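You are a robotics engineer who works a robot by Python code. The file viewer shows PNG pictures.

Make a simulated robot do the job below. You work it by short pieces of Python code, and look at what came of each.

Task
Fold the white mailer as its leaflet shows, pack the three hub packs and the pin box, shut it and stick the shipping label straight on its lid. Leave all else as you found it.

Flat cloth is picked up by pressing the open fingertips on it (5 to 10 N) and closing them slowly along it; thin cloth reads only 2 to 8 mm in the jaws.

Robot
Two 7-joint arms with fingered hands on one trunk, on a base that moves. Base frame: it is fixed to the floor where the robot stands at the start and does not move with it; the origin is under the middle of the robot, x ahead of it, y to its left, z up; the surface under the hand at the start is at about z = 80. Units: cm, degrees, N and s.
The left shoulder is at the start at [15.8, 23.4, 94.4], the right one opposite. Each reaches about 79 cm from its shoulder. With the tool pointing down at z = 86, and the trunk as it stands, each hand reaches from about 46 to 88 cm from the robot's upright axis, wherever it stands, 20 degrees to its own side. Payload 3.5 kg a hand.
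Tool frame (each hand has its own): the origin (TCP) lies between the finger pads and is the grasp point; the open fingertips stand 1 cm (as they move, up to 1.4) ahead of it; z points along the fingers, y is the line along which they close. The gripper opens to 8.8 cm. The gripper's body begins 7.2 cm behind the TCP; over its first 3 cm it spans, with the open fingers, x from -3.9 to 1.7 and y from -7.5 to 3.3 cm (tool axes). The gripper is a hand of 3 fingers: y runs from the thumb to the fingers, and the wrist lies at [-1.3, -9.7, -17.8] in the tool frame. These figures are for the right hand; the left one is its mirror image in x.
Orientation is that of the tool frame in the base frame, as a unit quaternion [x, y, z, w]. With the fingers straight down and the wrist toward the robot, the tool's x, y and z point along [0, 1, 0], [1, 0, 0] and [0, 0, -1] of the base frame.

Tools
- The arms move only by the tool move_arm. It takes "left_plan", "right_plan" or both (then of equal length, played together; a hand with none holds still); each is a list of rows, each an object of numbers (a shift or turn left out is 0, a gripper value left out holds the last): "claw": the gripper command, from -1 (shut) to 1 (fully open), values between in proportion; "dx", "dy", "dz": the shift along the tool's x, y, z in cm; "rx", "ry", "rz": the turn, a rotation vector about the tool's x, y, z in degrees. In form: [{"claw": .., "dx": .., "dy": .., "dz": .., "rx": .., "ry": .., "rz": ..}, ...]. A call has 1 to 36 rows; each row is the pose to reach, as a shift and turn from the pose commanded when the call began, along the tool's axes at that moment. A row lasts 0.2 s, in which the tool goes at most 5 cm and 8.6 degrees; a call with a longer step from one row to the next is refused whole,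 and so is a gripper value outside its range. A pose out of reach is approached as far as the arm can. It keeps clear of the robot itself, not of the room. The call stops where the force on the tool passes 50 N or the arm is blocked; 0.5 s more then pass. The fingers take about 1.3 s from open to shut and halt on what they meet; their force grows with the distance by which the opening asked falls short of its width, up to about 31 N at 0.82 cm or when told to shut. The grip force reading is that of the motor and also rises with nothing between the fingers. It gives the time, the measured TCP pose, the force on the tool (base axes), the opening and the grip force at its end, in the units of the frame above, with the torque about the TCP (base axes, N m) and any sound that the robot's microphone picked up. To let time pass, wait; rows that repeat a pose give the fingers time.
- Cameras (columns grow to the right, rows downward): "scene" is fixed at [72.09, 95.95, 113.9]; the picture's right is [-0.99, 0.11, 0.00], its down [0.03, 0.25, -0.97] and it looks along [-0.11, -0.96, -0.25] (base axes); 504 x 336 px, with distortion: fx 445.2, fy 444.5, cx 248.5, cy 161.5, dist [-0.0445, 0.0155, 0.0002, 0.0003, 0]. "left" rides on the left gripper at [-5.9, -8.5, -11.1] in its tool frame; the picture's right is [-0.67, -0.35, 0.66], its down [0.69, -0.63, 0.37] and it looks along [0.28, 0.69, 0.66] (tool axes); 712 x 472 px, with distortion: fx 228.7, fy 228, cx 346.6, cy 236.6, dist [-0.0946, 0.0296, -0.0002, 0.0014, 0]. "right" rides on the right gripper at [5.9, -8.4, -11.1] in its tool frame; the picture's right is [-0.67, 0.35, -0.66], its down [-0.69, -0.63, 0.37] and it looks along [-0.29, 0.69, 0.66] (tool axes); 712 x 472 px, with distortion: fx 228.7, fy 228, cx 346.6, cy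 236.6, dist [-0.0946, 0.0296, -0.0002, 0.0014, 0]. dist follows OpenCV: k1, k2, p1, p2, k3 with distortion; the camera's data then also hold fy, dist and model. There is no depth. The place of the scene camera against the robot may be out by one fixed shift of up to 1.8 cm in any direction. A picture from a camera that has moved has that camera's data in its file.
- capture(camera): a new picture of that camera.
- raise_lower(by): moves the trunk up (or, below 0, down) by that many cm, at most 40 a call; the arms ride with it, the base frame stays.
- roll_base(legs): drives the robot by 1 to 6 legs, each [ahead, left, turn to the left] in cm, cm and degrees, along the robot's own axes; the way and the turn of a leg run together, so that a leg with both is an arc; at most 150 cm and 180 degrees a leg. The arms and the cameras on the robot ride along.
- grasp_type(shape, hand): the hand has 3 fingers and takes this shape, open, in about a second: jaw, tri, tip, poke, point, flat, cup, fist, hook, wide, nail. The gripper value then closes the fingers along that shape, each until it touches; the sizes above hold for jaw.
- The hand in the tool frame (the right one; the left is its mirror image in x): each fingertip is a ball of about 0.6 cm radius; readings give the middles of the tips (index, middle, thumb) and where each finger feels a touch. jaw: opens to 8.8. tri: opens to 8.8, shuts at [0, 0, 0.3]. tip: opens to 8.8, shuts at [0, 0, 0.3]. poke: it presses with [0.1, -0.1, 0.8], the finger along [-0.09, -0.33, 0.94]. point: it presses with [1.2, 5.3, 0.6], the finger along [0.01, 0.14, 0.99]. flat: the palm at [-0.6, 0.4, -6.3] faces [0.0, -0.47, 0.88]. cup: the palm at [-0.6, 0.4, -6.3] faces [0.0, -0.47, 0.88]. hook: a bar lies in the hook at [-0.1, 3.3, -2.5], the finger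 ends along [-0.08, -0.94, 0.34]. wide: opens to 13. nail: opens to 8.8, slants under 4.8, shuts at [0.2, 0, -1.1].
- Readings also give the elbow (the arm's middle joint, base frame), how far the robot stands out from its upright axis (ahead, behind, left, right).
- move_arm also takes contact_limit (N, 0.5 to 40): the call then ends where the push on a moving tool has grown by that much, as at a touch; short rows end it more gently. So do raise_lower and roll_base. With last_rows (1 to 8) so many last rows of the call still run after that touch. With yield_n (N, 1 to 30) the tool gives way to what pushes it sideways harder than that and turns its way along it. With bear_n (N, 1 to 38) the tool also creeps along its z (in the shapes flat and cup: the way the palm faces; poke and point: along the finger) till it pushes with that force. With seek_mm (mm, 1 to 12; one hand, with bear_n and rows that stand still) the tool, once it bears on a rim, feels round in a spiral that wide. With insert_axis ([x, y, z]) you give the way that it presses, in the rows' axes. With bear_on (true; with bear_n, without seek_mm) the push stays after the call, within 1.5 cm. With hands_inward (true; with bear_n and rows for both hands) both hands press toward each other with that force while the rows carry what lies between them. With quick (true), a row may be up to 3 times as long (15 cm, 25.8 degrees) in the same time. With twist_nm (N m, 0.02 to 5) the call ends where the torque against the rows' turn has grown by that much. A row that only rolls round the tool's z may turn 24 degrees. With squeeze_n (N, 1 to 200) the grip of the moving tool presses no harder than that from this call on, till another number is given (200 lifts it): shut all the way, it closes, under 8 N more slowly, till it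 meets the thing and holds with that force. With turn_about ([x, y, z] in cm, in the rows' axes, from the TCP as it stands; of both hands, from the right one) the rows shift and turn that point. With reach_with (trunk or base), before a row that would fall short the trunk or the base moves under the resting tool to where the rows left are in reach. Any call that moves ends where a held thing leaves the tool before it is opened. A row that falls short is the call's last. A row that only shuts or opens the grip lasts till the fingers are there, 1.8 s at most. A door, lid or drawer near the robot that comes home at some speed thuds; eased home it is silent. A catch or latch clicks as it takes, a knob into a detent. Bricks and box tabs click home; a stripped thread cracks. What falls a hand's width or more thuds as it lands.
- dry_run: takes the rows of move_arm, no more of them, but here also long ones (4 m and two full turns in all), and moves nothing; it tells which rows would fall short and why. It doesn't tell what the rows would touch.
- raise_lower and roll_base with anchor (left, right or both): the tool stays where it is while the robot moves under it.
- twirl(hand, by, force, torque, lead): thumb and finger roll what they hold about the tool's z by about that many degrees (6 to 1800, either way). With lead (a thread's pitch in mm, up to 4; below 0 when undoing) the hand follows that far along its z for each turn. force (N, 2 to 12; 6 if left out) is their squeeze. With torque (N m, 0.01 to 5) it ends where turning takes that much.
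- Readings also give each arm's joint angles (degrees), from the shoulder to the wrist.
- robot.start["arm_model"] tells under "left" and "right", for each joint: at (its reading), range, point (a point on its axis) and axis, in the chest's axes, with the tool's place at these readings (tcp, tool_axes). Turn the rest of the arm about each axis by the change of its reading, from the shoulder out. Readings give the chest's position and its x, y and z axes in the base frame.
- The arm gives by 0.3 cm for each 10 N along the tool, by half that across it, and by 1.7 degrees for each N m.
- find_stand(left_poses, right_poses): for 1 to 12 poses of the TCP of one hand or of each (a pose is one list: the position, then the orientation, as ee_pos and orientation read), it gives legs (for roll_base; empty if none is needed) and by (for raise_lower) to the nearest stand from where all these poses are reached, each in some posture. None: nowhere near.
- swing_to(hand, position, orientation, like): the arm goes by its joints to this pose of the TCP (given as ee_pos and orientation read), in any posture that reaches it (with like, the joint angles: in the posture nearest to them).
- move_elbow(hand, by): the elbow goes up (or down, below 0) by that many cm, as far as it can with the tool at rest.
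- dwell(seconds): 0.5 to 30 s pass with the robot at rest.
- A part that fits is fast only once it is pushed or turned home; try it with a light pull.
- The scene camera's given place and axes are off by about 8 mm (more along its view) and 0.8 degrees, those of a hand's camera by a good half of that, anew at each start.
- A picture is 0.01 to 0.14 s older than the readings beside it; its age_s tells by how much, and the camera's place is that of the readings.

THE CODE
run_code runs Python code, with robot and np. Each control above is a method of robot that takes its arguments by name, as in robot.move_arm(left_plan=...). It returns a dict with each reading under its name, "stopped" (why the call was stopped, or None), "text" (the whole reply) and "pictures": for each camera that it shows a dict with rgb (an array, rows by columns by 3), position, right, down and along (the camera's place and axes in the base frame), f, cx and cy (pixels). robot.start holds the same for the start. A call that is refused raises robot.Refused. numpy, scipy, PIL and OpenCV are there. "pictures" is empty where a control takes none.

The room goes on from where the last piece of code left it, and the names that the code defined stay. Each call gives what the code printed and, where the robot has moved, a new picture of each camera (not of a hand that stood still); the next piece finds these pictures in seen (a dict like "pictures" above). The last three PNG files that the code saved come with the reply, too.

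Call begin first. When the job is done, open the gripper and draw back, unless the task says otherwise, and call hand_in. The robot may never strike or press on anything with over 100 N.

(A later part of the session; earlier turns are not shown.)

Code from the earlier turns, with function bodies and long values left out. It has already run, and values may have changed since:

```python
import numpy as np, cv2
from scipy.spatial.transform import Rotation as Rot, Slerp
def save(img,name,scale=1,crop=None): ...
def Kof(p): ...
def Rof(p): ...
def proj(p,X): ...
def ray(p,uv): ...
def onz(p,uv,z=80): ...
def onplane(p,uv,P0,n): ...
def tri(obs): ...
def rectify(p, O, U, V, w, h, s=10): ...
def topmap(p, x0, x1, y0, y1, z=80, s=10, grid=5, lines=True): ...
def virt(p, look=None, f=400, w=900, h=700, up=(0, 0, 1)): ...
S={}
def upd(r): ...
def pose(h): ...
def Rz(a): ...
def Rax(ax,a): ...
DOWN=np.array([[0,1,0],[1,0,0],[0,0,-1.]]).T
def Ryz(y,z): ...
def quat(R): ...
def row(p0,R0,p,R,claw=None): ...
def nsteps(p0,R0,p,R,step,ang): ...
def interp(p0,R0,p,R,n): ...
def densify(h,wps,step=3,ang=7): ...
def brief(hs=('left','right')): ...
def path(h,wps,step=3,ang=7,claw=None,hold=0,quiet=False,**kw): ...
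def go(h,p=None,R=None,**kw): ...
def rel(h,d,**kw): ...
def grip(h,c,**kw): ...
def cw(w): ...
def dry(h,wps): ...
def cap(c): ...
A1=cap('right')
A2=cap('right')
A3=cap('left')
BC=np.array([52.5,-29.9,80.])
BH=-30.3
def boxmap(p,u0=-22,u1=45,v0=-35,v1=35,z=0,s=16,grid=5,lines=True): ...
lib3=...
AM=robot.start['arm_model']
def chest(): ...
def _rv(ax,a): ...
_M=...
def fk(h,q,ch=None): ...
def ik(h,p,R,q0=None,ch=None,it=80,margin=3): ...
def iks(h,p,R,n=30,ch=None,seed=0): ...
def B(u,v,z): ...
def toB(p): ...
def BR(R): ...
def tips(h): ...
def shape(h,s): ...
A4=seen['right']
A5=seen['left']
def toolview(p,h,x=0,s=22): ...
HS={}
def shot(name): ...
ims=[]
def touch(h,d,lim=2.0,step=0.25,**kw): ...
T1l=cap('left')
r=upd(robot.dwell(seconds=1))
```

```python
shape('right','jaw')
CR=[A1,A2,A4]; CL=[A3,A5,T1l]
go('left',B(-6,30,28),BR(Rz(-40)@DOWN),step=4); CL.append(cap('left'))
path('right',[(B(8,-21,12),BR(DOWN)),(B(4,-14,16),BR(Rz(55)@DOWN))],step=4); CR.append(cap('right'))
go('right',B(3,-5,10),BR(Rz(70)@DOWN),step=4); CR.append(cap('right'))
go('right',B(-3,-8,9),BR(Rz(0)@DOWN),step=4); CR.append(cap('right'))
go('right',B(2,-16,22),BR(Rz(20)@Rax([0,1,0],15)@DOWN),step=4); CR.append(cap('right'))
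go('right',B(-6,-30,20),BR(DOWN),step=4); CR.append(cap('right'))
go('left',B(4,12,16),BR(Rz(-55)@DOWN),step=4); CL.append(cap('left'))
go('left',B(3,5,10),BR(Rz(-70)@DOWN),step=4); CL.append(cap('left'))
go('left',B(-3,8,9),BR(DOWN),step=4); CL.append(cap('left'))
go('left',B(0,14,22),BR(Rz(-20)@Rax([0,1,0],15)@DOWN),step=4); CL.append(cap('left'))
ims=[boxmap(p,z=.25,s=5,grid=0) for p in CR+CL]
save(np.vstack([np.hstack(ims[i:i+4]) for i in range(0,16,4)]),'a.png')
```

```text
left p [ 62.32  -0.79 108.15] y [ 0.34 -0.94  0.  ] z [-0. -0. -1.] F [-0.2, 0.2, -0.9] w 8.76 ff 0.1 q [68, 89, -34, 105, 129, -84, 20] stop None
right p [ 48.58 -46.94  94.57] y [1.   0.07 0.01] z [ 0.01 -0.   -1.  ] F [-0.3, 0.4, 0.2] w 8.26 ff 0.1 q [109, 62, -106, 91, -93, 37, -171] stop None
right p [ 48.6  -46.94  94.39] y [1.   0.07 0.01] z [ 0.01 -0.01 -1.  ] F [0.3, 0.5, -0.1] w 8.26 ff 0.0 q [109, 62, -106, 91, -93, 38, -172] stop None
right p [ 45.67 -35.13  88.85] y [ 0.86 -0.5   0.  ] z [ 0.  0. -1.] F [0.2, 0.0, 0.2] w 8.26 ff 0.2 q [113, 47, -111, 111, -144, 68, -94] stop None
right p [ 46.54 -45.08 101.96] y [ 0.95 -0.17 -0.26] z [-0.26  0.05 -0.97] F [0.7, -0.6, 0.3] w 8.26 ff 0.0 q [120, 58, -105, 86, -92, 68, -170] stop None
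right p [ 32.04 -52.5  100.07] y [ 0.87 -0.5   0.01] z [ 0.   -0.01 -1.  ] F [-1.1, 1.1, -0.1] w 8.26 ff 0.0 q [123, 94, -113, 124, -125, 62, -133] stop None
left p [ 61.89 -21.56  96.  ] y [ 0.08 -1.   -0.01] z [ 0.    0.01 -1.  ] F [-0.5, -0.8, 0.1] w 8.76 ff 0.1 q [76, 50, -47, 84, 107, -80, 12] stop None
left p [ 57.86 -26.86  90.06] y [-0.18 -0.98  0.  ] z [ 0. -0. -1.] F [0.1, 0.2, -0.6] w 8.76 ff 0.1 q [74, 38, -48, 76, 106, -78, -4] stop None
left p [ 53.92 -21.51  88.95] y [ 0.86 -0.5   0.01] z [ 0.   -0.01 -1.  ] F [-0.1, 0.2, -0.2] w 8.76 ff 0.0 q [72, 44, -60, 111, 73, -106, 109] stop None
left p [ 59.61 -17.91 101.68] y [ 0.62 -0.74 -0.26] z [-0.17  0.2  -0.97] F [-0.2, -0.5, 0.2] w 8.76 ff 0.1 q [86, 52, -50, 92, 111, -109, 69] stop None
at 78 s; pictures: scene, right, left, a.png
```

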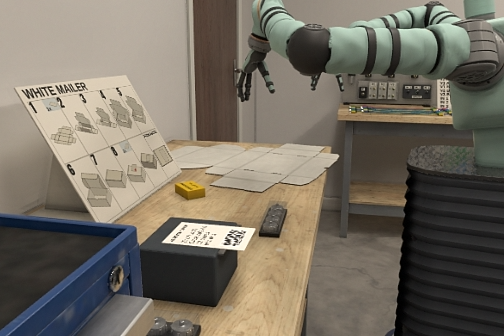

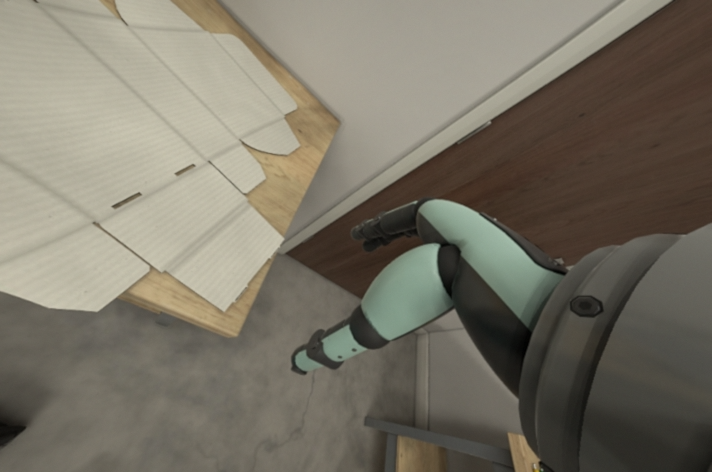

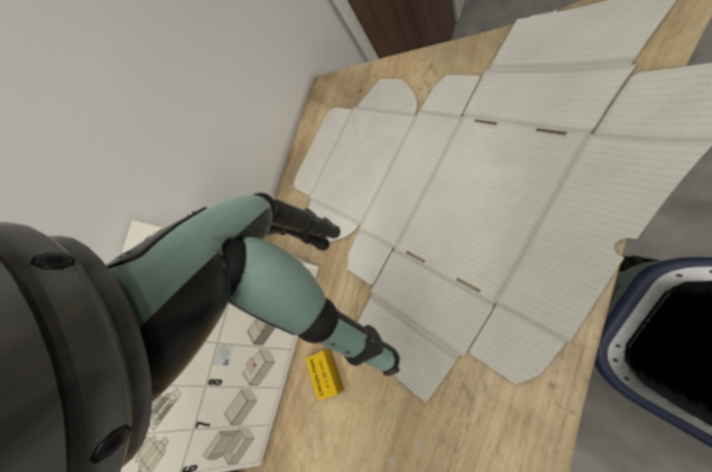

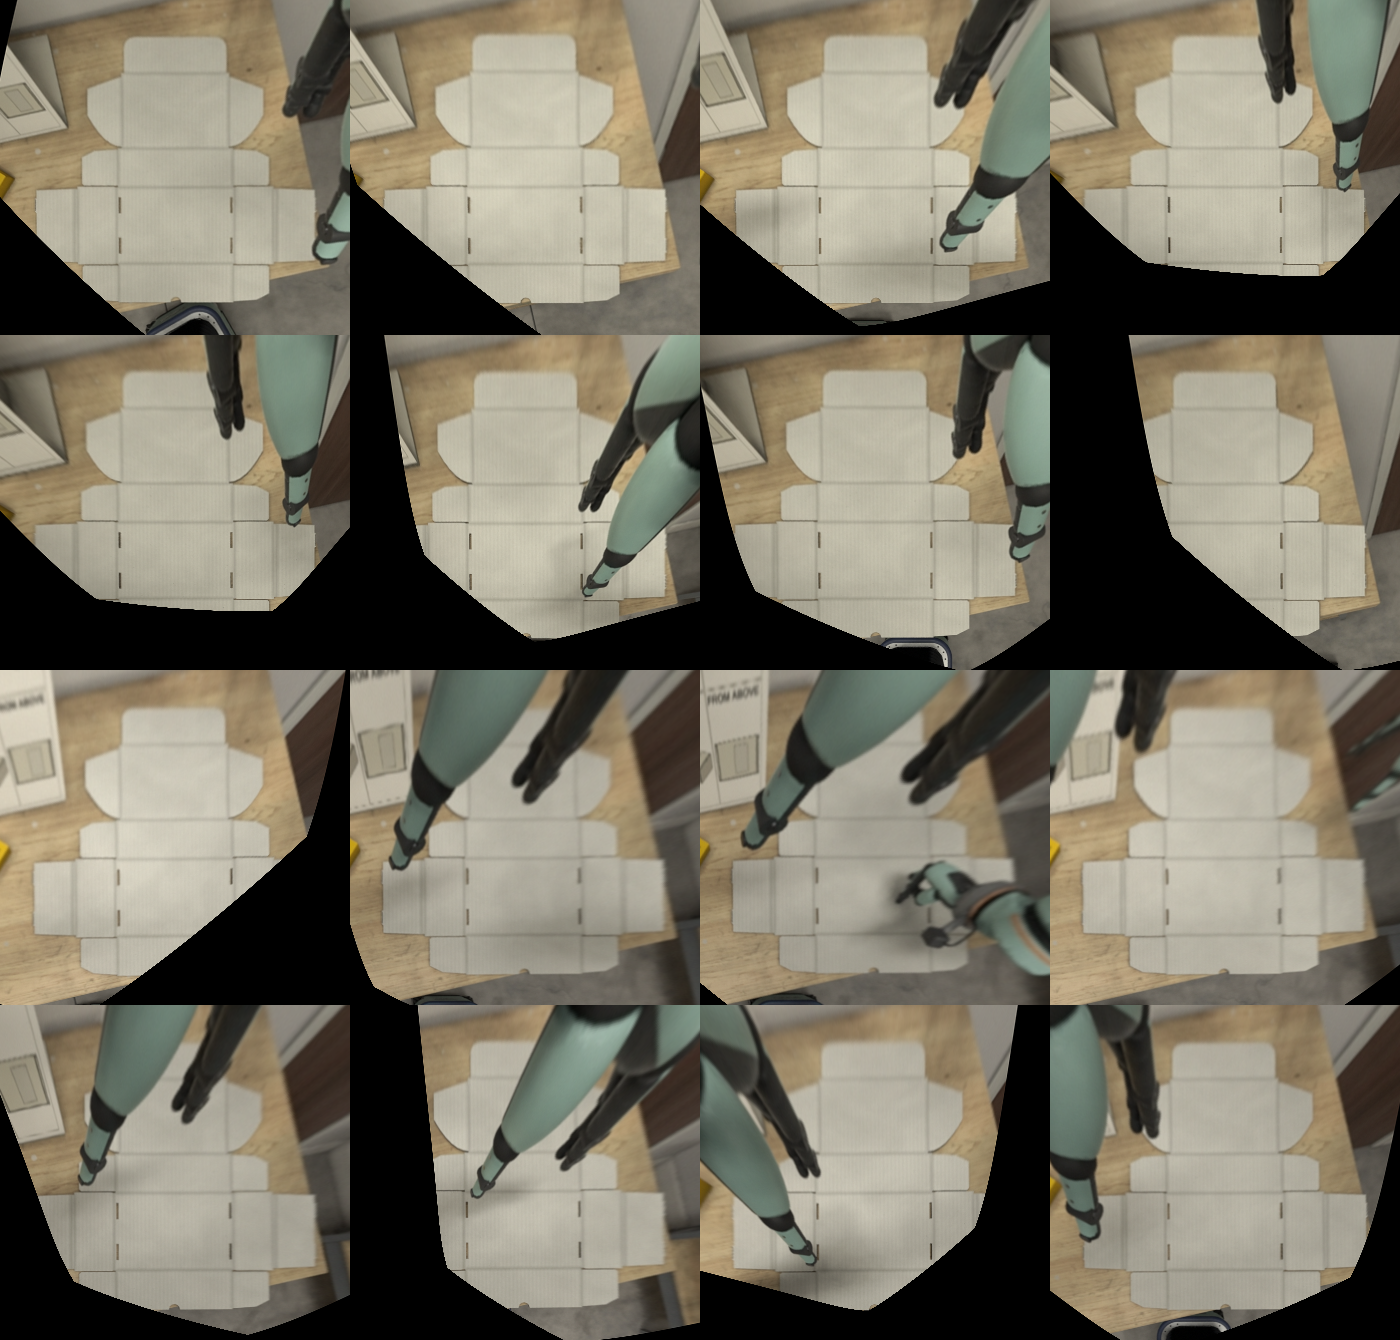

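```python
from scipy.optimize import least_squares
ZB=.25; s_=20
feats=[(4,11.2),(-4,11.2),(4,-11.2),(-4,-11.2),(7.8,19.2),(7.8,-19.2),(-7.8,19.2),(-7.8,-19.2),(15.5,11.8),(15.5,-11.8),(30.2,10.8),(30.2,-10.8),(27.5,17.7),(27.5,-17.7),(7.2,28),(7.2,-28),(37.3,9.6),(37.3,-9.6),(14.3,18),(14.3,-18),(-7.2,28),(-7.2,-28)]
def gm(p):
    im=boxmap(p,z=ZB,s=s_,grid=0); g=cv2.GaussianBlur(im[...,2].astype(np.float32),(0,0),2.5); return g,im
def px(u,v): return int(round((35-v)*s_)),int(round((45-u)*s_))
views=[('right',p) for p in CR]+[('left',p) for p in CL]
G=[gm(p) for h,p in views]
refs={}
obs=[]
for fi,(u,v) in enumerate(feats):
    ref=0 if (u,v) not in[(-7.2,28),(-7.8,19.2)] else 8
    if (u,v)==(-7.2,-28): ref=1
    x,y=px(u,v); w=42
    T=G[ref][0][y-w:y+w+1,x-w:x+w+1]
    for vi,(h,p) in enumerate(views):
        m=22; I=G[vi][0][y-w-m:y+w+m+1,x-w-m:x+w+m+1]
        if I.min()<3: continue
        c=cv2.matchTemplate(I,T,cv2.TM_CCOEFF_NORMED); _,mx,_,loc=cv2.minMaxLoc(c)
        if mx<.85 or min(loc)==0 or max(loc)==2*m: continue
        du=-(loc[1]-m)/s_; dv=-(loc[0]-m)/s_
        obs.append((vi,fi,proj(p,B(u+du,v+dv,ZB))))
print(len(obs))
def corr(p,c):
    q=dict(p);R=Rof(p); R2=Rot.from_rotvec(np.radians(c[3:6])).as_matrix()@R
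    q['position']=np.asarray(p['position'])+c[:3]@R; q['right'],q['down'],q['along']=R2; return q
def res(x,prior=True):
    c={'right':x[:6],'left':x[6:12]}; z=x[12]; F=x[13:].reshape(-1,2)
    ps=[corr(p,c[h]) for h,p in views]
    r=np.array([proj(ps[vi],B(F[fi,0],F[fi,1],z))-uv for vi,fi,uv in obs]).ravel()
    return np.r_[r,x[:3]/.3,x[3:6]/.4,x[6:9]/.3,x[9:12]/.4,(z-.27)/.1,(F-np.array(feats)).ravel()*.1] if prior else r
x0=np.r_[np.zeros(12),ZB,np.array(feats).ravel()]
sol=least_squares(res,x0,loss='soft_l1'); print(np.sqrt((res(x0,False)**2).mean()),np.sqrt((res(sol.x,False)**2).mean()))
print(sol.x[:13].round(2)); print(np.c_[feats,sol.x[13:].reshape(-1,2).round(2)])
CAL={'right':sol.x[:6],'left':sol.x[6:12]}
for yaw in(0,45,90):
    print('yaw',yaw)
    for q in sorted(iks('right',B(0,-8,5),BR(Rz(yaw)@DOWN),n=25),key=lambda q:q[5])[::2]: print(q.round().astype(int), toB(fk('right',q)[2][3]).round())
```

```text
241
1.4798338448352646 0.5763857323861814
[-0.06 -0.28  0.02  0.19  0.18  0.2   0.29 -0.14  0.38 -0.18  0.24 -0.16
  0.22]
[[  4.    11.2    3.89  11.4 ]
 [ -4.    11.2   -4.11  11.42]
 [  4.   -11.2    3.9  -11.  ]
 [ -4.   -11.2   -4.07 -11.03]
 [  7.8   19.2    7.66  19.44]
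 [  7.8  -19.2    7.74 -19.01]
 [ -7.8   19.2   -7.4   19.09]
 [ -7.8  -19.2   -7.9  -19.08]
 [ 15.5   11.8   15.38  12.01]
 [ 15.5  -11.8   15.44 -11.57]
 [ 30.2   10.8   29.99  11.01]
 [ 30.2  -10.8   30.09 -10.56]
 [ 27.5   17.7   27.32  17.94]
 [ 27.5  -17.7   27.39 -17.44]
 [  7.2   28.     7.08  28.19]
 [  7.2  -28.     7.17 -27.75]
 [ 37.3    9.6   37.07   9.8 ]
 [ 37.3   -9.6   37.16  -9.39]
 [ 14.3   18.    14.17  18.22]
 [ 14.3  -18.    14.25 -17.82]
 [ -7.2   28.    -6.78  27.81]
 [ -7.2  -28.    -7.17 -27.78]]
yaw 0
[  46    9  -21   98   42 -116   72] [-29. -25.   9.]
[  42  -10   -4   98   21 -113   50] [-33. -17.   7.]
[  42  -15    1   98   15 -110   44] [-34. -14.   8.]
[  42  -17    3   98   13 -109   41] [-34. -13.   8.]
[  42  -19    5   98   11 -108   39] [-34. -12.   8.]
[  42  -20    6   98   10 -108   37] [-34. -12.   8.]
[ 129   25 -144   98 -131   33  -61] [-21. -21.  47.]
[  83   44  -79  100 -161   85 -121] [-20. -35.  29.]
[ 42 -18   4  98 122 109 150] [-34. -13.   8.]
[  52   22  -33   98  158  113 -169] [-26. -30.  12.]
[ 44   3 -15  98 138 116 168] [-30. -22.   8.]
yaw 45
[  50  -19   23   93   41 -120   -5] [-31. -12.  10.]
[  50  -20   24   93   40 -120   -5] [-32. -12.  10.]
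[  49  -18   21   93   43 -120   -3] [-31. -13.  10.]
[  48  -15   18   93   46 -120    0] [-31. -14.   9.]
[ 50  26 -25  93  73 -94  26] [-27. -33.  12.]
[ 66  45 -55  94  80 -68  34] [-24. -38.  22.]
[ 122   37 -140   94 -161    2  -69] [-20. -28.  45.]
[  87   52  -87   95 -120   44 -164] [-21. -38.  32.]
[ 45  -1   3  93 161 115 115] [-30. -21.   8.]
[ 50 -20  24  93 139 120  93] [-32. -12.  10.]
yaw 90
[  66  -16   43   72   64 -151  -27] [-26. -12.  16.]
[  62  -11   31   72   75 -148  -21] [-26. -15.  14.]
[  62  -10   30   72   75 -148  -21] [-26. -15.  14.]
[ 64  32 -38  72 112 -93 -25] [-23. -33.  19.]
[ 69  37 -49  72 118 -83 -28] [-22. -35.  22.]
[ 80  44 -72  73 131 -67 -37] [-21. -36.  27.]
[ 113   36 -134   72 -161  -45  -85] [-19. -28.  40.]
[  58   19  -16   72 -153  113   86] [-24. -29.  15.]
[ 58   0  13  72 161 138  57] [-26. -20.  13.]
[ 71 -20  54  72 109 150  22] [-26. -10.  17.]
at 78 s; pictures: none, as the robot has not moved
```

```python
def cap(c):
    r=robot.capture(camera=c); upd(r); p=r['pictures'][c]
    return corr(p,CAL[c]) if c in CAL else p
def sn(c): return corr(seen[c],CAL[c]) if c in CAL else seen[c]
BC=B(-.08,.2,0)
ims=np.array([boxmap(corr(p,CAL[h]),u0=-18,u1=40,v0=-30,v1=30,z=.22,s=24,grid=0) for h,p in views]).astype(np.float32)
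g=ims.mean(-1); ims[g<5]=np.nan
med=np.nanmedian(ims,0); med=np.clip((med-90)*2,0,255).astype(np.uint8)
o=med.copy()
for u in range(-15,41,5): cv2.line(o,(0,(40-u)*24),(25,(40-u)*24),(255,0,0),1); cv2.putText(o,str(u),(2,(40-u)*24-2),0,.45,(255,0,0))
for v in range(-30,31,5): cv2.line(o,((30-v)*24,0),((30-v)*24,25),(255,0,0),1); cv2.putText(o,str(v),((30-v)*24+2,22),0,.45,(255,0,0))
save(o,'a.png')
from scipy.signal import find_peaks
gg=np.nanmedian(ims,0)[...,2]
def prof_u(v0,v1):
    a=gg[:,int((30-v1)*24):int((30-v0)*24)].mean(1); pk,_=find_peaks(-cv2.GaussianBlur(a[:,None],(0,0),2).ravel(),prominence=4); d=np.abs(np.gradient(a)); e,_=find_peaks(d,height=3,distance=15); return (40-pk/24).round(2),(40-e/24).round(2)
def prof_v(u0,u1):
    a=gg[int((40-u1)*24):int((40-u0)*24)].mean(0); pk,_=find_peaks(-cv2.GaussianBlur(a[:,None],(0,0),2).ravel(),prominence=4); d=np.abs(np.gradient(a)); e,_=find_peaks(d,height=3,distance=15); return (30-pk/24).round(2),(30-e/24).round(2)
print('u',prof_u(3,8),prof_u(-8,-3))
for a,b in[(-1.5,1.5),(3,5),(-13,-9),(9,13),(23,27),(32,35)]: print('v',a,b,prof_v(a,b))
```

```text
u (array([ 30.29,  15.29,   7.58,  -7.58, -17.38]), array([-15.46])) (array([ 30.33,  15.38,   7.62,  -7.62, -15.79]), array([-15.42]))
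v -1.5 1.5 (array([ 28.29,  25.96,  20.25,  11.75,  -2.08,  -7.42, -11.88, -20.21]), array([ 27.75, -27.83]))
v 3 5 (array([ 28.29,  22.88,  20.04,  11.12,   0.25, -11.21, -20.33]), array([ 27.92,  11.5 ,  10.79, -10.92, -27.92]))
v -13 -9 (array([ 22.96,  18.88,  11.29,   2.75,   2.  ,  -7.25, -11.62, -25.29]), array([ 18.62, -18.79]))
v 9 13 (array([ 24.54,  19.04,  11.5 ,   3.42, -11.38]), array([ 18.71, -18.71]))
v 23 27 (array([ 22.08,  18.08,  10.67, -10.67, -17.96]), array([ 17.67, -17.5 ]))
v 32 35 (array([ 27.08,  24.17, -13.29, -21.83, -26.96]), array([ 10.38, -10.08]))
at 78 s; pictures: a.png
```

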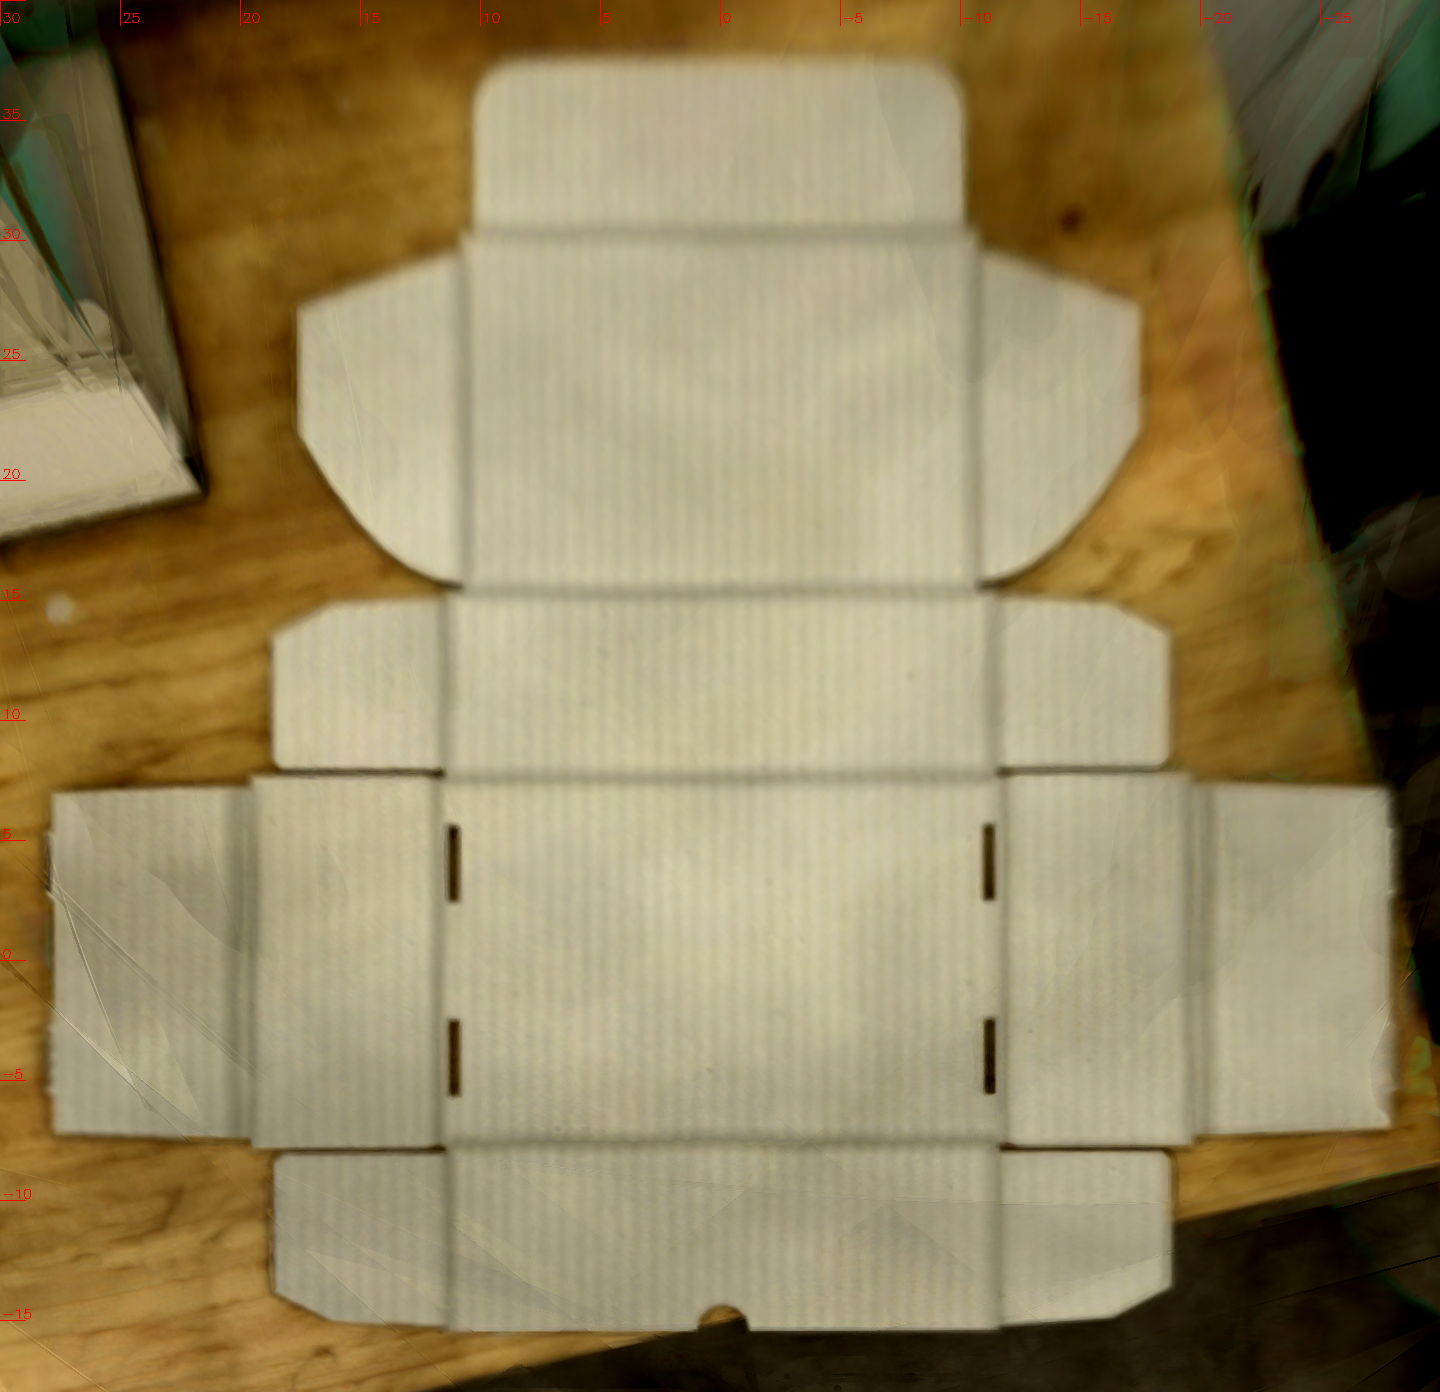

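```python
BH=-30.05
lib4=r'''
def Tr(R=np.eye(3),t=(0,0,0)):
    T=np.eye(4);T[:3,:3]=R;T[:3,3]=t;return T
def hinge(p,ax,a):
    R=Rax(ax,a);p=np.array(p,float);return Tr(R,p-R@p)
def panels(A):
    g=lambda k:A.get(k,0.); z=.12; P={}
    def add(n,T,pts): P[n]=(np.c_[np.array(pts,float),np.full(len(pts),z),np.ones(len(pts))]@T.T)[:,:3]
    I=np.eye(4)
    add('base',I,[(-7.6,-11.8),(-7.6,11.8),(7.6,11.8),(7.6,-11.8)])
    F=hinge((-7.6,0,z),(0,1,0),g('F')); K=hinge((7.6,0,z),(0,-1,0),g('K'))
    L=K@hinge((15.33,0,z),(0,-1,0),g('lid')); T=L@hinge((30.3,0,z),(0,-1,0),g('tuck'))
    add('F',F,[(-7.6,-11.45),(-7.6,11.45),(-15.42,11.45),(-15.42,1),(-14.4,0),(-15.42,-1),(-15.42,-11.45)])
    add('K',K,[(7.6,-11.45),(7.6,11.45),(15.33,11.45),(15.33,-11.45)])
    add('lid',L,[(15.33,-10.67),(15.33,10.67),(30.3,10.67),(30.3,-10.67)])
    add('tuck',T,[(30.3,-10.2),(30.3,10.2),(35.8,10.2),(37.05,9.7),(37.55,8.4),(37.55,-8.4),(37.05,-9.7),(35.8,-10.2)])
    for s,n in((1,'L'),(-1,'R')):
        ax=(s,0,0)
        for nm,W,su in(('eF',F,-1),('eK',K,1)):
            add(nm+n,W@hinge((0,s*11.45,z),ax,g(nm+n)),[(su*a,s*b) for a,b in[(7.9,11.45),(7.9,18.7),(13.7,18.7),(14.95,16.2),(15.15,11.45)]])
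        add('d'+n,L@hinge((0,s*10.67,z),ax,g('d'+n)),[(a,s*b) for a,b in[(15.7,10.67),(15.9,12),(16.9,13.8),(19,15.7),(22,17.6),(27.1,17.6),(29.7,10.67)]])
        O=hinge((0,s*11.8,z),ax,g('s'+n)); add('s'+n,O,[(-7.75,s*11.8),(-7.75,s*19.6),(7.75,s*19.6),(7.75,s*11.8)])
        Q=O@hinge((0,s*19.6,z),ax,g('r'+n)/2)@hinge((0,s*20.25,z),ax,g('r'+n)/2)
        add('r'+n,Q,[(-7.3,s*20.25),(-7.1,s*27.8),(7.1,s*27.8),(7.3,s*20.25)])
        for su in(1,-1): add('slot%s%d'%(n,su),I,[(su*2.5,s*11.15),(su*5.65,s*11.15)])
    return P
def Bs(X): return BC+np.asarray(X,float)@Rz(BH).T
def overlay(p,A,scale=2,only=None,col=(255,0,0)):
    im=cv2.resize(np.asarray(p['rgb']),None,fx=scale,fy=scale,interpolation=cv2.INTER_CUBIC); ov=im.copy()
    for n,pts in panels(A).items():
        if only and n not in only: continue
        pts=np.vstack([pts,pts[:1]])
        for a,b in zip(pts[:-1],pts[1:]):
            uv=(proj(p,Bs(np.linspace(a,b,8)))+.5)*scale-.5
            if np.isnan(uv).any() or np.abs(uv).max()>4000: continue
            cv2.polylines(ov,[np.round(uv*8).astype(np.int32)],False,col,1,cv2.LINE_AA,3)
    return cv2.addWeighted(ov,.7,im,.3,0)
def bestq(h,p,R,sign=None,n=40,ez=None):
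    rg=_M[h]['rg'];out=[]
    for q in iks(h,p,R,n):
        if sign and np.sign(q[5])!=sign: continue
        x=(q-rg.mean(1))/(rg[:,1]-rg[:,0])*2
        e=fk(h,q)[2][3]; c=(x**4).sum()+(0 if ez is None else ((e[2]-ez)/15)**2)+(.5 if abs(q[5])<25 else 0)
        out.append((c,q))
    out.sort(key=lambda t:t[0]); return [q for c,q in out]
def swing(h,p,R,like=None):
    kw={} if like is None else dict(like=[float(x) for x in like])
    r=upd(robot.swing_to(hand=h,position=[float(x) for x in p],orientation=quat(R),**kw)); brief(h); return r
def HR(yaw=0,pitch=0,roll=0):
    # box frame: yaw of the hand's heading to the left, pitch lifts the fingers forward, roll about the heading
    return BR(Rz(yaw)@Rax([1,0,0],roll)@Rax([0,-1,0],pitch)@DOWN)
def at(pB,R,off): return (B(*pB)-R@np.asarray(off,float),R)
def rep(h):
    print(h,'tips(B)',toB(tips(h)).round(2).tolist(),'F(B)',(np.array(S[h+'_wrist_force'])@Rz(BH)).round(1),'touch',[l for l in S['text'].split('\n') if l.startswith(h+'_touch') or 'sound' in l or 'heard' in l])
'''
open('lib4.py','w').write(lib4); exec(lib4)
r=upd(robot.roll_base(legs=[[-7,0,0]])); print(S['robot x, y, heading'],S['right_fingertips'])
FT=np.array([-.88,8.44,-1.0])
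R=HR(25,15)
for pB in[(-18,-10,-1.6),(-6,-9,6.2),(-22,-16,12)]:
    p,_=at(pB,R,FT)
    for sg in(1,-1):
        for q in bestq('right',p,R,sg,ez=100)[:2]: print(pB,q.round().astype(int),toB(fk('right',q)[2][3]).round())
save(overlay(sn('left'),{}),'a.png')
```

```text
[-2.53, 1.48, -29.9] [[0.51, 4.86, 0.23], [-0.88, 5.01, 0.28], [0.0, -4.95, 0.09]]
(-18, -10, -1.6) [  40   59  -76  133  150   71 -121] [-42. -47.  17.]
(-18, -10, -1.6) [  70   58 -109  133  142   78  -96] [-33. -44.  25.]
(-18, -10, -1.6) [ 33  57 -68 133  10 -70  91] [-44. -47.  15.]
(-18, -10, -1.6) [ 22  52 -55 132  13 -68  77] [-48. -46.  12.]
(-6, -9, 6.2) [ 19 -20   7 120 155  96 120] [-50. -14.   4.]
(-6, -9, 6.2) [ 19 -19   6 120 155  96 121] [-50. -15.   4.]
(-6, -9, 6.2) [ 51  56 -59 122  37 -67  79] [-37. -45.  20.]
(-6, -9, 6.2) [ 51  56 -59 122  37 -66  79] [-37. -45.  20.]
at 80 s; pictures: scene, right, left, a.png
```

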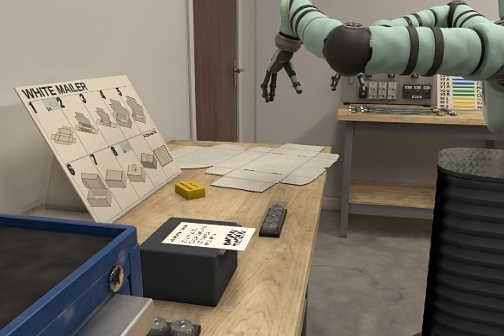

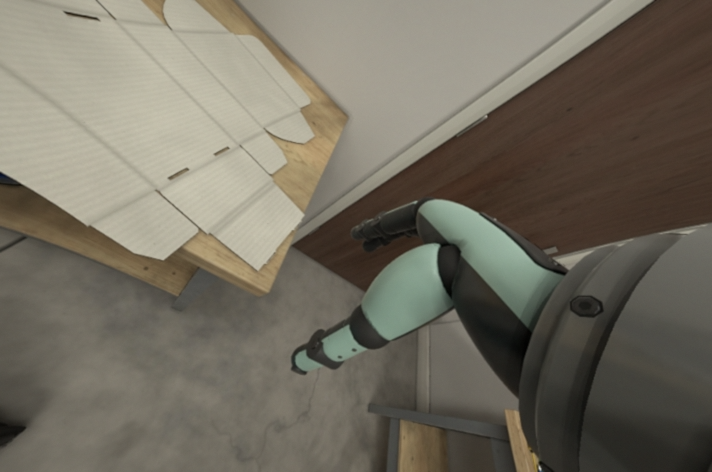

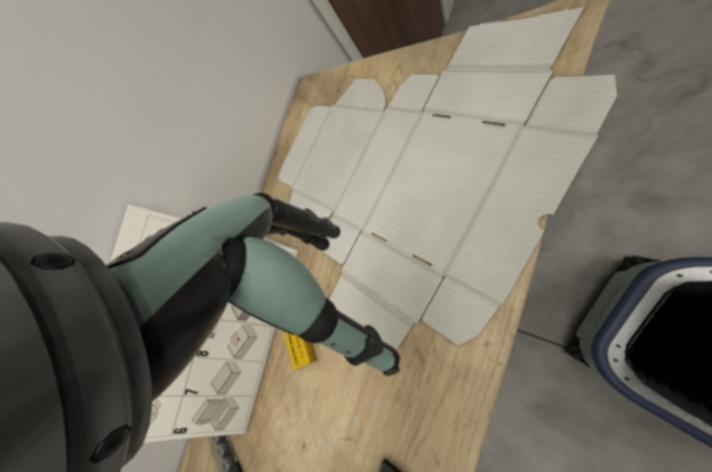

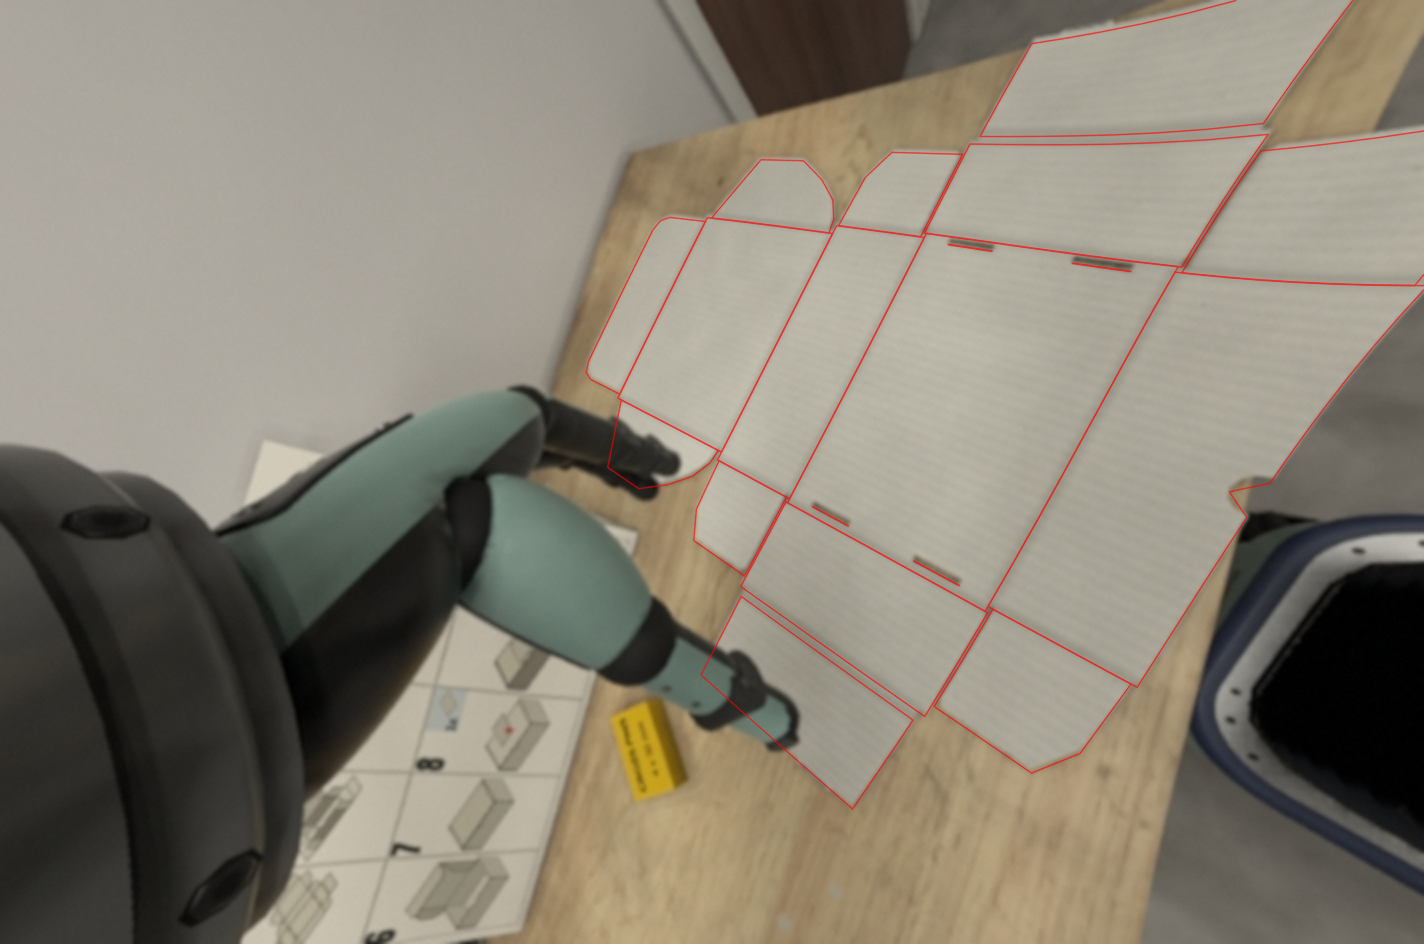

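```python
R=HR(25,10)
p,_=at((-10,-22,18),R,FT)
qs=bestq('right',p,R,-1,ez=105); print([q.round() for q in qs[:2]])
swing('right',p,R,qs[0])
shape('right','flat'); print(S['right_fingertips'])
RL=HR(-70,0)
grip('left',cw(6))
go('left',B(0.5,-1,4),RL,step=4)
touch('left',[0,0,-3.5],2.5); rep('left')
r=upd(robot.move_arm(left_plan=[{}]*6,bear_n=12,bear_on=True)); brief('left'); rep('left')
print(dry('right',[at((-19,-11,5),R,FT),at((-19,-11,-1.6),R,FT),at((-14.2,-10,-1.6),R,FT),at((-6,-9,6.2),R,FT)]))
```

```text
[array([ 35.,  85., -22., 134.,  78., -64.,  57.]), array([ 27.,  65.,  -5., 134.,  83., -86.,  53.])]
right p [ 24.85 -42.26  95.57] y [ 0.98 -0.09  0.17] z [ 0.17 -0.01 -0.99] F [0.5, -0.1, -1.2] w 8.26 ff 0.0 q [34, 85, -22, 135, 77, -64, 58] stop None
[[0.92, 7.6, -1.52], [-0.88, 8.68, -1.41], [4.08, 4.19, -3.74]]
left p [ 53.64 -14.45 101.66] y [ 0.62 -0.74 -0.26] z [-0.17  0.2  -0.97] F [-0.9, -0.3, 0.0] w 5.36 ff 0.1 q [86, 52, -50, 91, 111, -109, 69] stop None
left p [ 52.4  -30.93  84.26] y [-0.18 -0.98  0.  ] z [-0.  0. -1.] F [-0.5, 0.5, -0.7] w 5.85 ff 0.1 q [75, 17, -40, 48, 96, -76, -18] stop None
left p [ 52.45 -30.88  81.28] y [-0.17 -0.98  0.  ] z [-0. -0. -1.] F [-0.5, 0.1, 0.2] w 5.85 ff 0.1 q [74, 15, -40, 44, 94, -73, -22] stop stopped in row 14 (left hand): the force on the tool changed by as much as was asked; the commanded pose now lies on the row's line, as far along as the tool got
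left tips(B) [[1.24, -4.58, 1.06], [2.63, -4.17, 1.05], [-0.75, 2.43, 1.01]] F(B) [-0.5 -0.2  0.2] touch ['left_touch: [-, [0.75, 3.66, 1.02], -]']
left p [ 52.43 -30.85  81.27] y [-0.17 -0.99  0.01] z [-0.   -0.01 -1.  ] F [0.7, -0.6, 12.2] w 6.28 ff 6.0 q [74, 15, -39, 44, 94, -73, -23] stop None
left tips(B) [[1.23, -4.56, 1.07], [2.59, -4.07, 0.88], [-0.8, 2.34, 0.89]] F(B) [ 0.9 -0.2 12.2] touch ['left_touch: [-, [0.81, 3.54, 1.07], [-0.3, -4.1, 0.96]]']
right hand would fall short: row 1 (row 1: joint 4 at its end (1 is at the shoulder); short by 7.4 cm and 0.0 degrees; another posture of the arm reaches the last pose; with reach_with the robot looks for a place from which the rows are in reach)
right fingertips at the last pose, as now bent (base frame): [[42.3, -32.5, 86.7], [43.2, -34.5, 86.6], [39.0, -29.8, 88.2]]
at 94 s; pictures: scene, right, left
```

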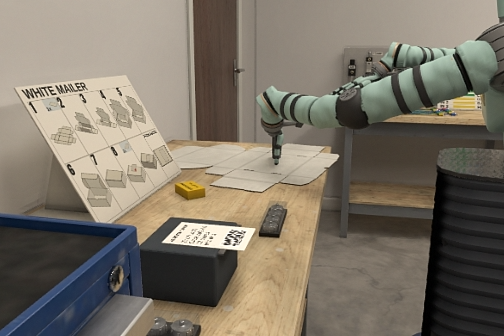

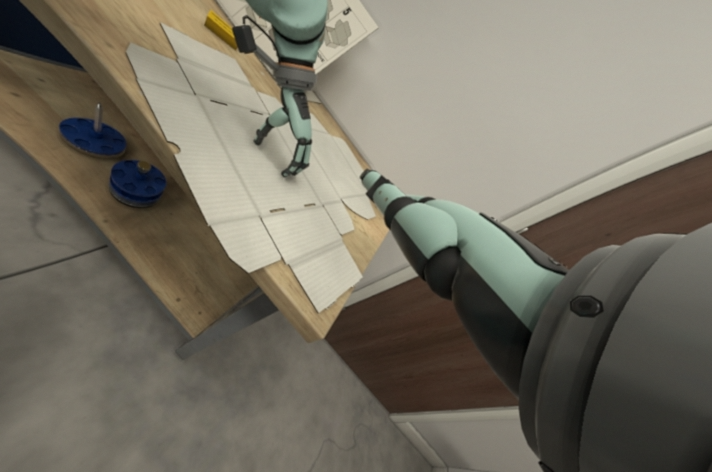

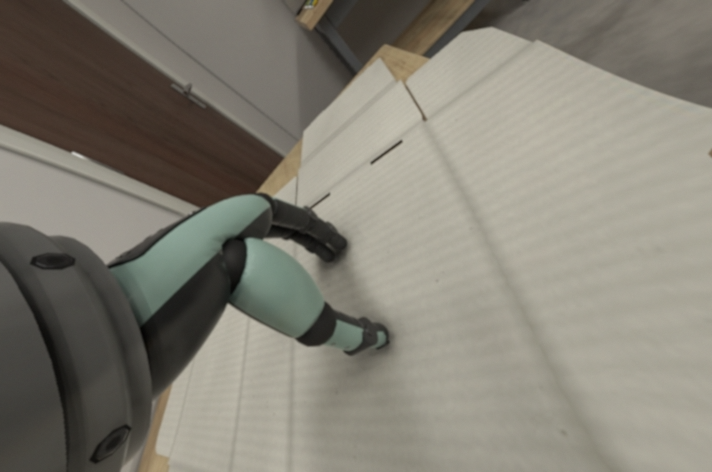

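```python
FT=np.array(S['right_fingertips'][1])
for yaw,pit in[(45,10),(55,10),(55,0),(45,0)]:
    R=HR(yaw,pit)
    print(yaw,pit,dry('right',[at((-10,-14,12),R,FT),at((-17,-9,3),R,FT),at((-17,-9,-2),R,FT),at((-14.2,-8.5,-2),R,FT),at((-6,-8.5,6.2),R,FT)]).split('\n')[0])
```

```text
45 10 every row is in reach
55 10 every row is in reach
55 0 every row is in reach
45 0 every row is in reach
at 94 s; pictures: scene
```

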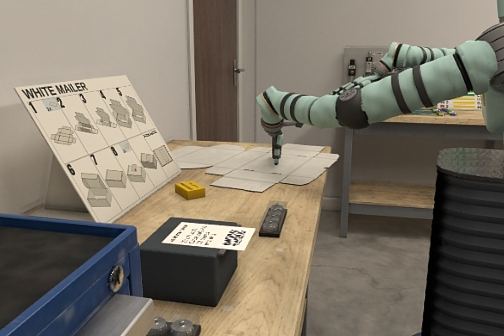

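```python
R=HR(45,12)
path('right',[at((-12,-14,12),R,FT),at((-17.5,-10,3),R,FT),at((-17.5,-10,-2.2),R,FT)],step=2.5); rep('right')
path('right',[at((-14.3,-8.5,-2.2),R,FT)],step=.8,contact_limit=5); rep('right')
def fw(th,r=6.4,v=-8.5):
    t=np.radians(th); return (-7.6-r*np.cos(t)-.75*np.sin(t),v,.12+r*np.sin(t)-.75*np.cos(t))
for ths in[(0,5,10),(15,20,25),(30,35,40,45)]:
    path('right',[at(fw(t,6.6),R,FT) for t in ths],step=.6,hold=3,quiet=True); rep('right'); rep('left')
p=cap('left'); save(overlay(p,dict(F=45)),'a.png')
```

```text
right p [ 23.93 -31.04  74.15] y [0.95 0.25 0.21] z [ 0.2   0.06 -0.98] F [0.7, 0.4, 1.2] w 0.0 ff 0.1 q [16, 56, -40, 125, 44, -46, 28] stop None
right tips(B) [[-19.56, -9.6, -2.44], [-17.56, -10.22, -2.28], [-23.74, -10.48, -1.12]] F(B) [0.4 0.7 1.2] touch []
right p [ 27.58 -31.07  74.7 ] y [0.95 0.26 0.2 ] z [ 0.2   0.05 -0.98] F [-0.6, 0.1, -0.3] w 0.0 ff 0.0 q [23, 52, -42, 120, 46, -50, 29] stop None
right tips(B) [[-16.4, -7.76, -1.94], [-14.31, -8.37, -1.91], [-20.58, -8.64, -0.61]] F(B) [-0.6 -0.2 -0.3] touch ['right_touch: [-, [-1.14, 7.41, -3.9], -]']
right tips(B) [[-16.03, -7.85, 0.23], [-13.85, -8.47, 0.37], [-20.22, -8.72, 1.54]] F(B) [-1.   1.7 -2.7] touch ['right_touch: [-, [-1.21, 7.56, -3.72], -]']
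left tips(B) [[1.12, -4.58, 1.1], [2.42, -4.07, 1.09], [-0.67, 2.11, 1.17]] F(B) [-0.2 -1.4 11.5] touch ['left_touch: [-, [0.71, 3.38, 1.0], [-0.32, -3.71, 0.99]]']
right tips(B) [[-16.13, -7.96, 2.36], [-14.07, -8.48, 2.8], [-20.25, -8.76, 3.81]] F(B) [-3.2 -1.2 -2.7] touch ['right_touch: [-, [-1.24, 8.59, -3.46], -]']
left tips(B) [[1.12, -4.59, 1.12], [2.42, -4.08, 1.12], [-0.67, 2.09, 1.2]] F(B) [ 1.  -1.  11.8] touch ['left_touch: [-, [0.74, 3.42, 0.98], [-0.31, -3.62, 0.88]]']
right tips(B) [[-14.67, -8.01, 4.17], [-12.87, -8.5, 4.1], [-18.94, -8.76, 5.49]] F(B) [-3.4  0.3 -1.6] touch ['right_touch: [-, [-1.16, 9.07, -2.04], -]']
left tips(B) [[1.12, -4.56, 1.09], [2.49, -4.09, 1.06], [-0.66, 2.12, 1.17]] F(B) [ 1.4 -1.5 10.9] touch ['left_touch: [-, [0.79, 3.46, 0.95], [-0.35, -3.75, 0.84]]']
at 105 s; pictures: scene, right, left, a.png
```

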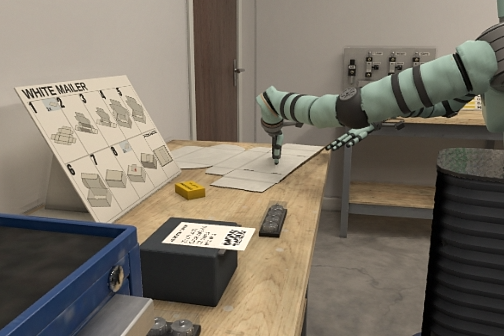

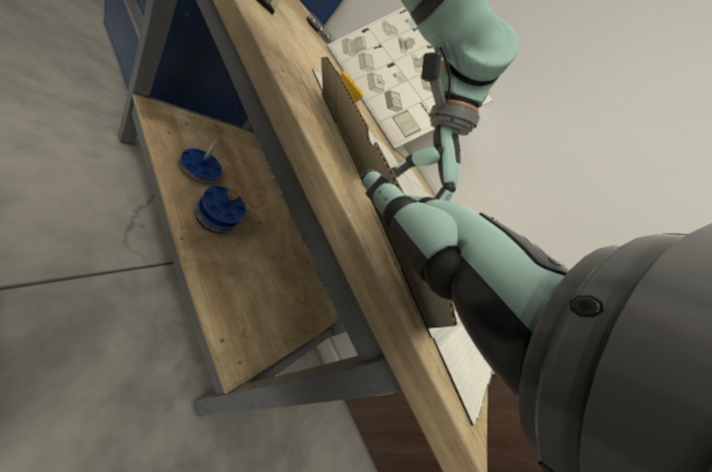

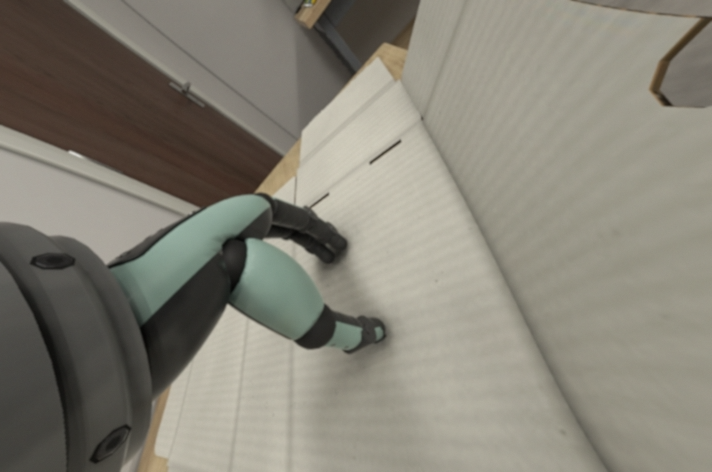

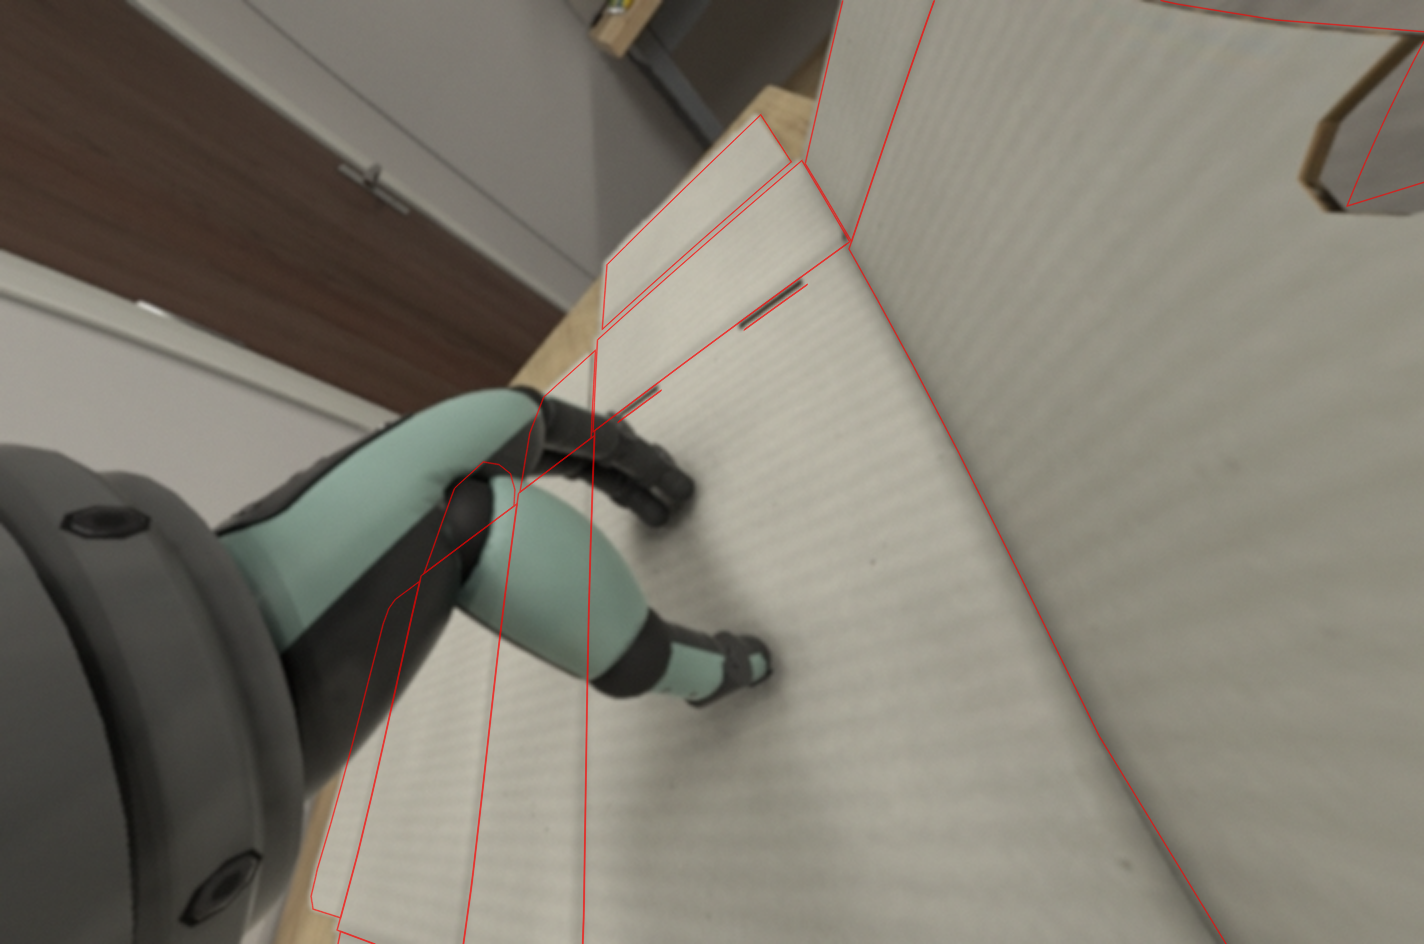

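```python
for ths in[(50,55,60,65),(70,75,80,85,90)]:
    path('right',[at(fw(t,6.4),R,FT) for t in ths],step=.6,hold=3,quiet=True); rep('right'); rep('left')
pa=cap('scene')
path('right',[at(fw(t,6.4),R,FT) for t in (80,70,60,50,40)],step=.8,hold=3,quiet=True); rep('right')
p=cap('left'); pb=cap('scene')
save(np.hstack([cv2.resize(x['rgb'][110:210,220:380],None,fx=5,fy=5,interpolation=cv2.INTER_CUBIC) for x in(pa,pb)]),'b.png')
save(overlay(p,dict(F=60)),'a.png')
```

```text
right tips(B) [[-13.12, -7.98, 5.52], [-10.91, -8.61, 5.91], [-17.2, -8.81, 6.96]] F(B) [-2.5 -1.  -2. ] touch ['right_touch: [-, [-1.29, 9.58, -1.65], -]']
left tips(B) [[1.14, -4.59, 1.1], [2.61, -4.07, 1.08], [-0.65, 2.09, 1.18]] F(B) [ 2.4 -0.4 11.9] touch ['left_touch: [-, [0.79, 3.43, 0.96], [-0.31, -3.71, 0.93]]']
right tips(B) [[-10.45, -7.97, 6.67], [-8.23, -8.46, 6.9], [-14.54, -8.79, 8.11]] F(B) [-2.   1.6 -0.6] touch ['right_touch: [-, [-1.09, 9.71, -1.79], -]']
left tips(B) [[1.13, -4.56, 1.1], [2.6, -4.04, 1.08], [-0.65, 2.13, 1.18]] F(B) [ 1.7 -2.1 11.8] touch ['left_touch: [-, [0.8, 3.5, 1.01], [-0.26, -3.61, 0.94]]']
right tips(B) [[-14.97, -8.16, 3.58], [-12.86, -8.83, 3.84], [-19.06, -8.96, 5.01]] F(B) [-0.1  0.6  0. ] touch []
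at 112 s; pictures: scene, right, b.png, a.png
```

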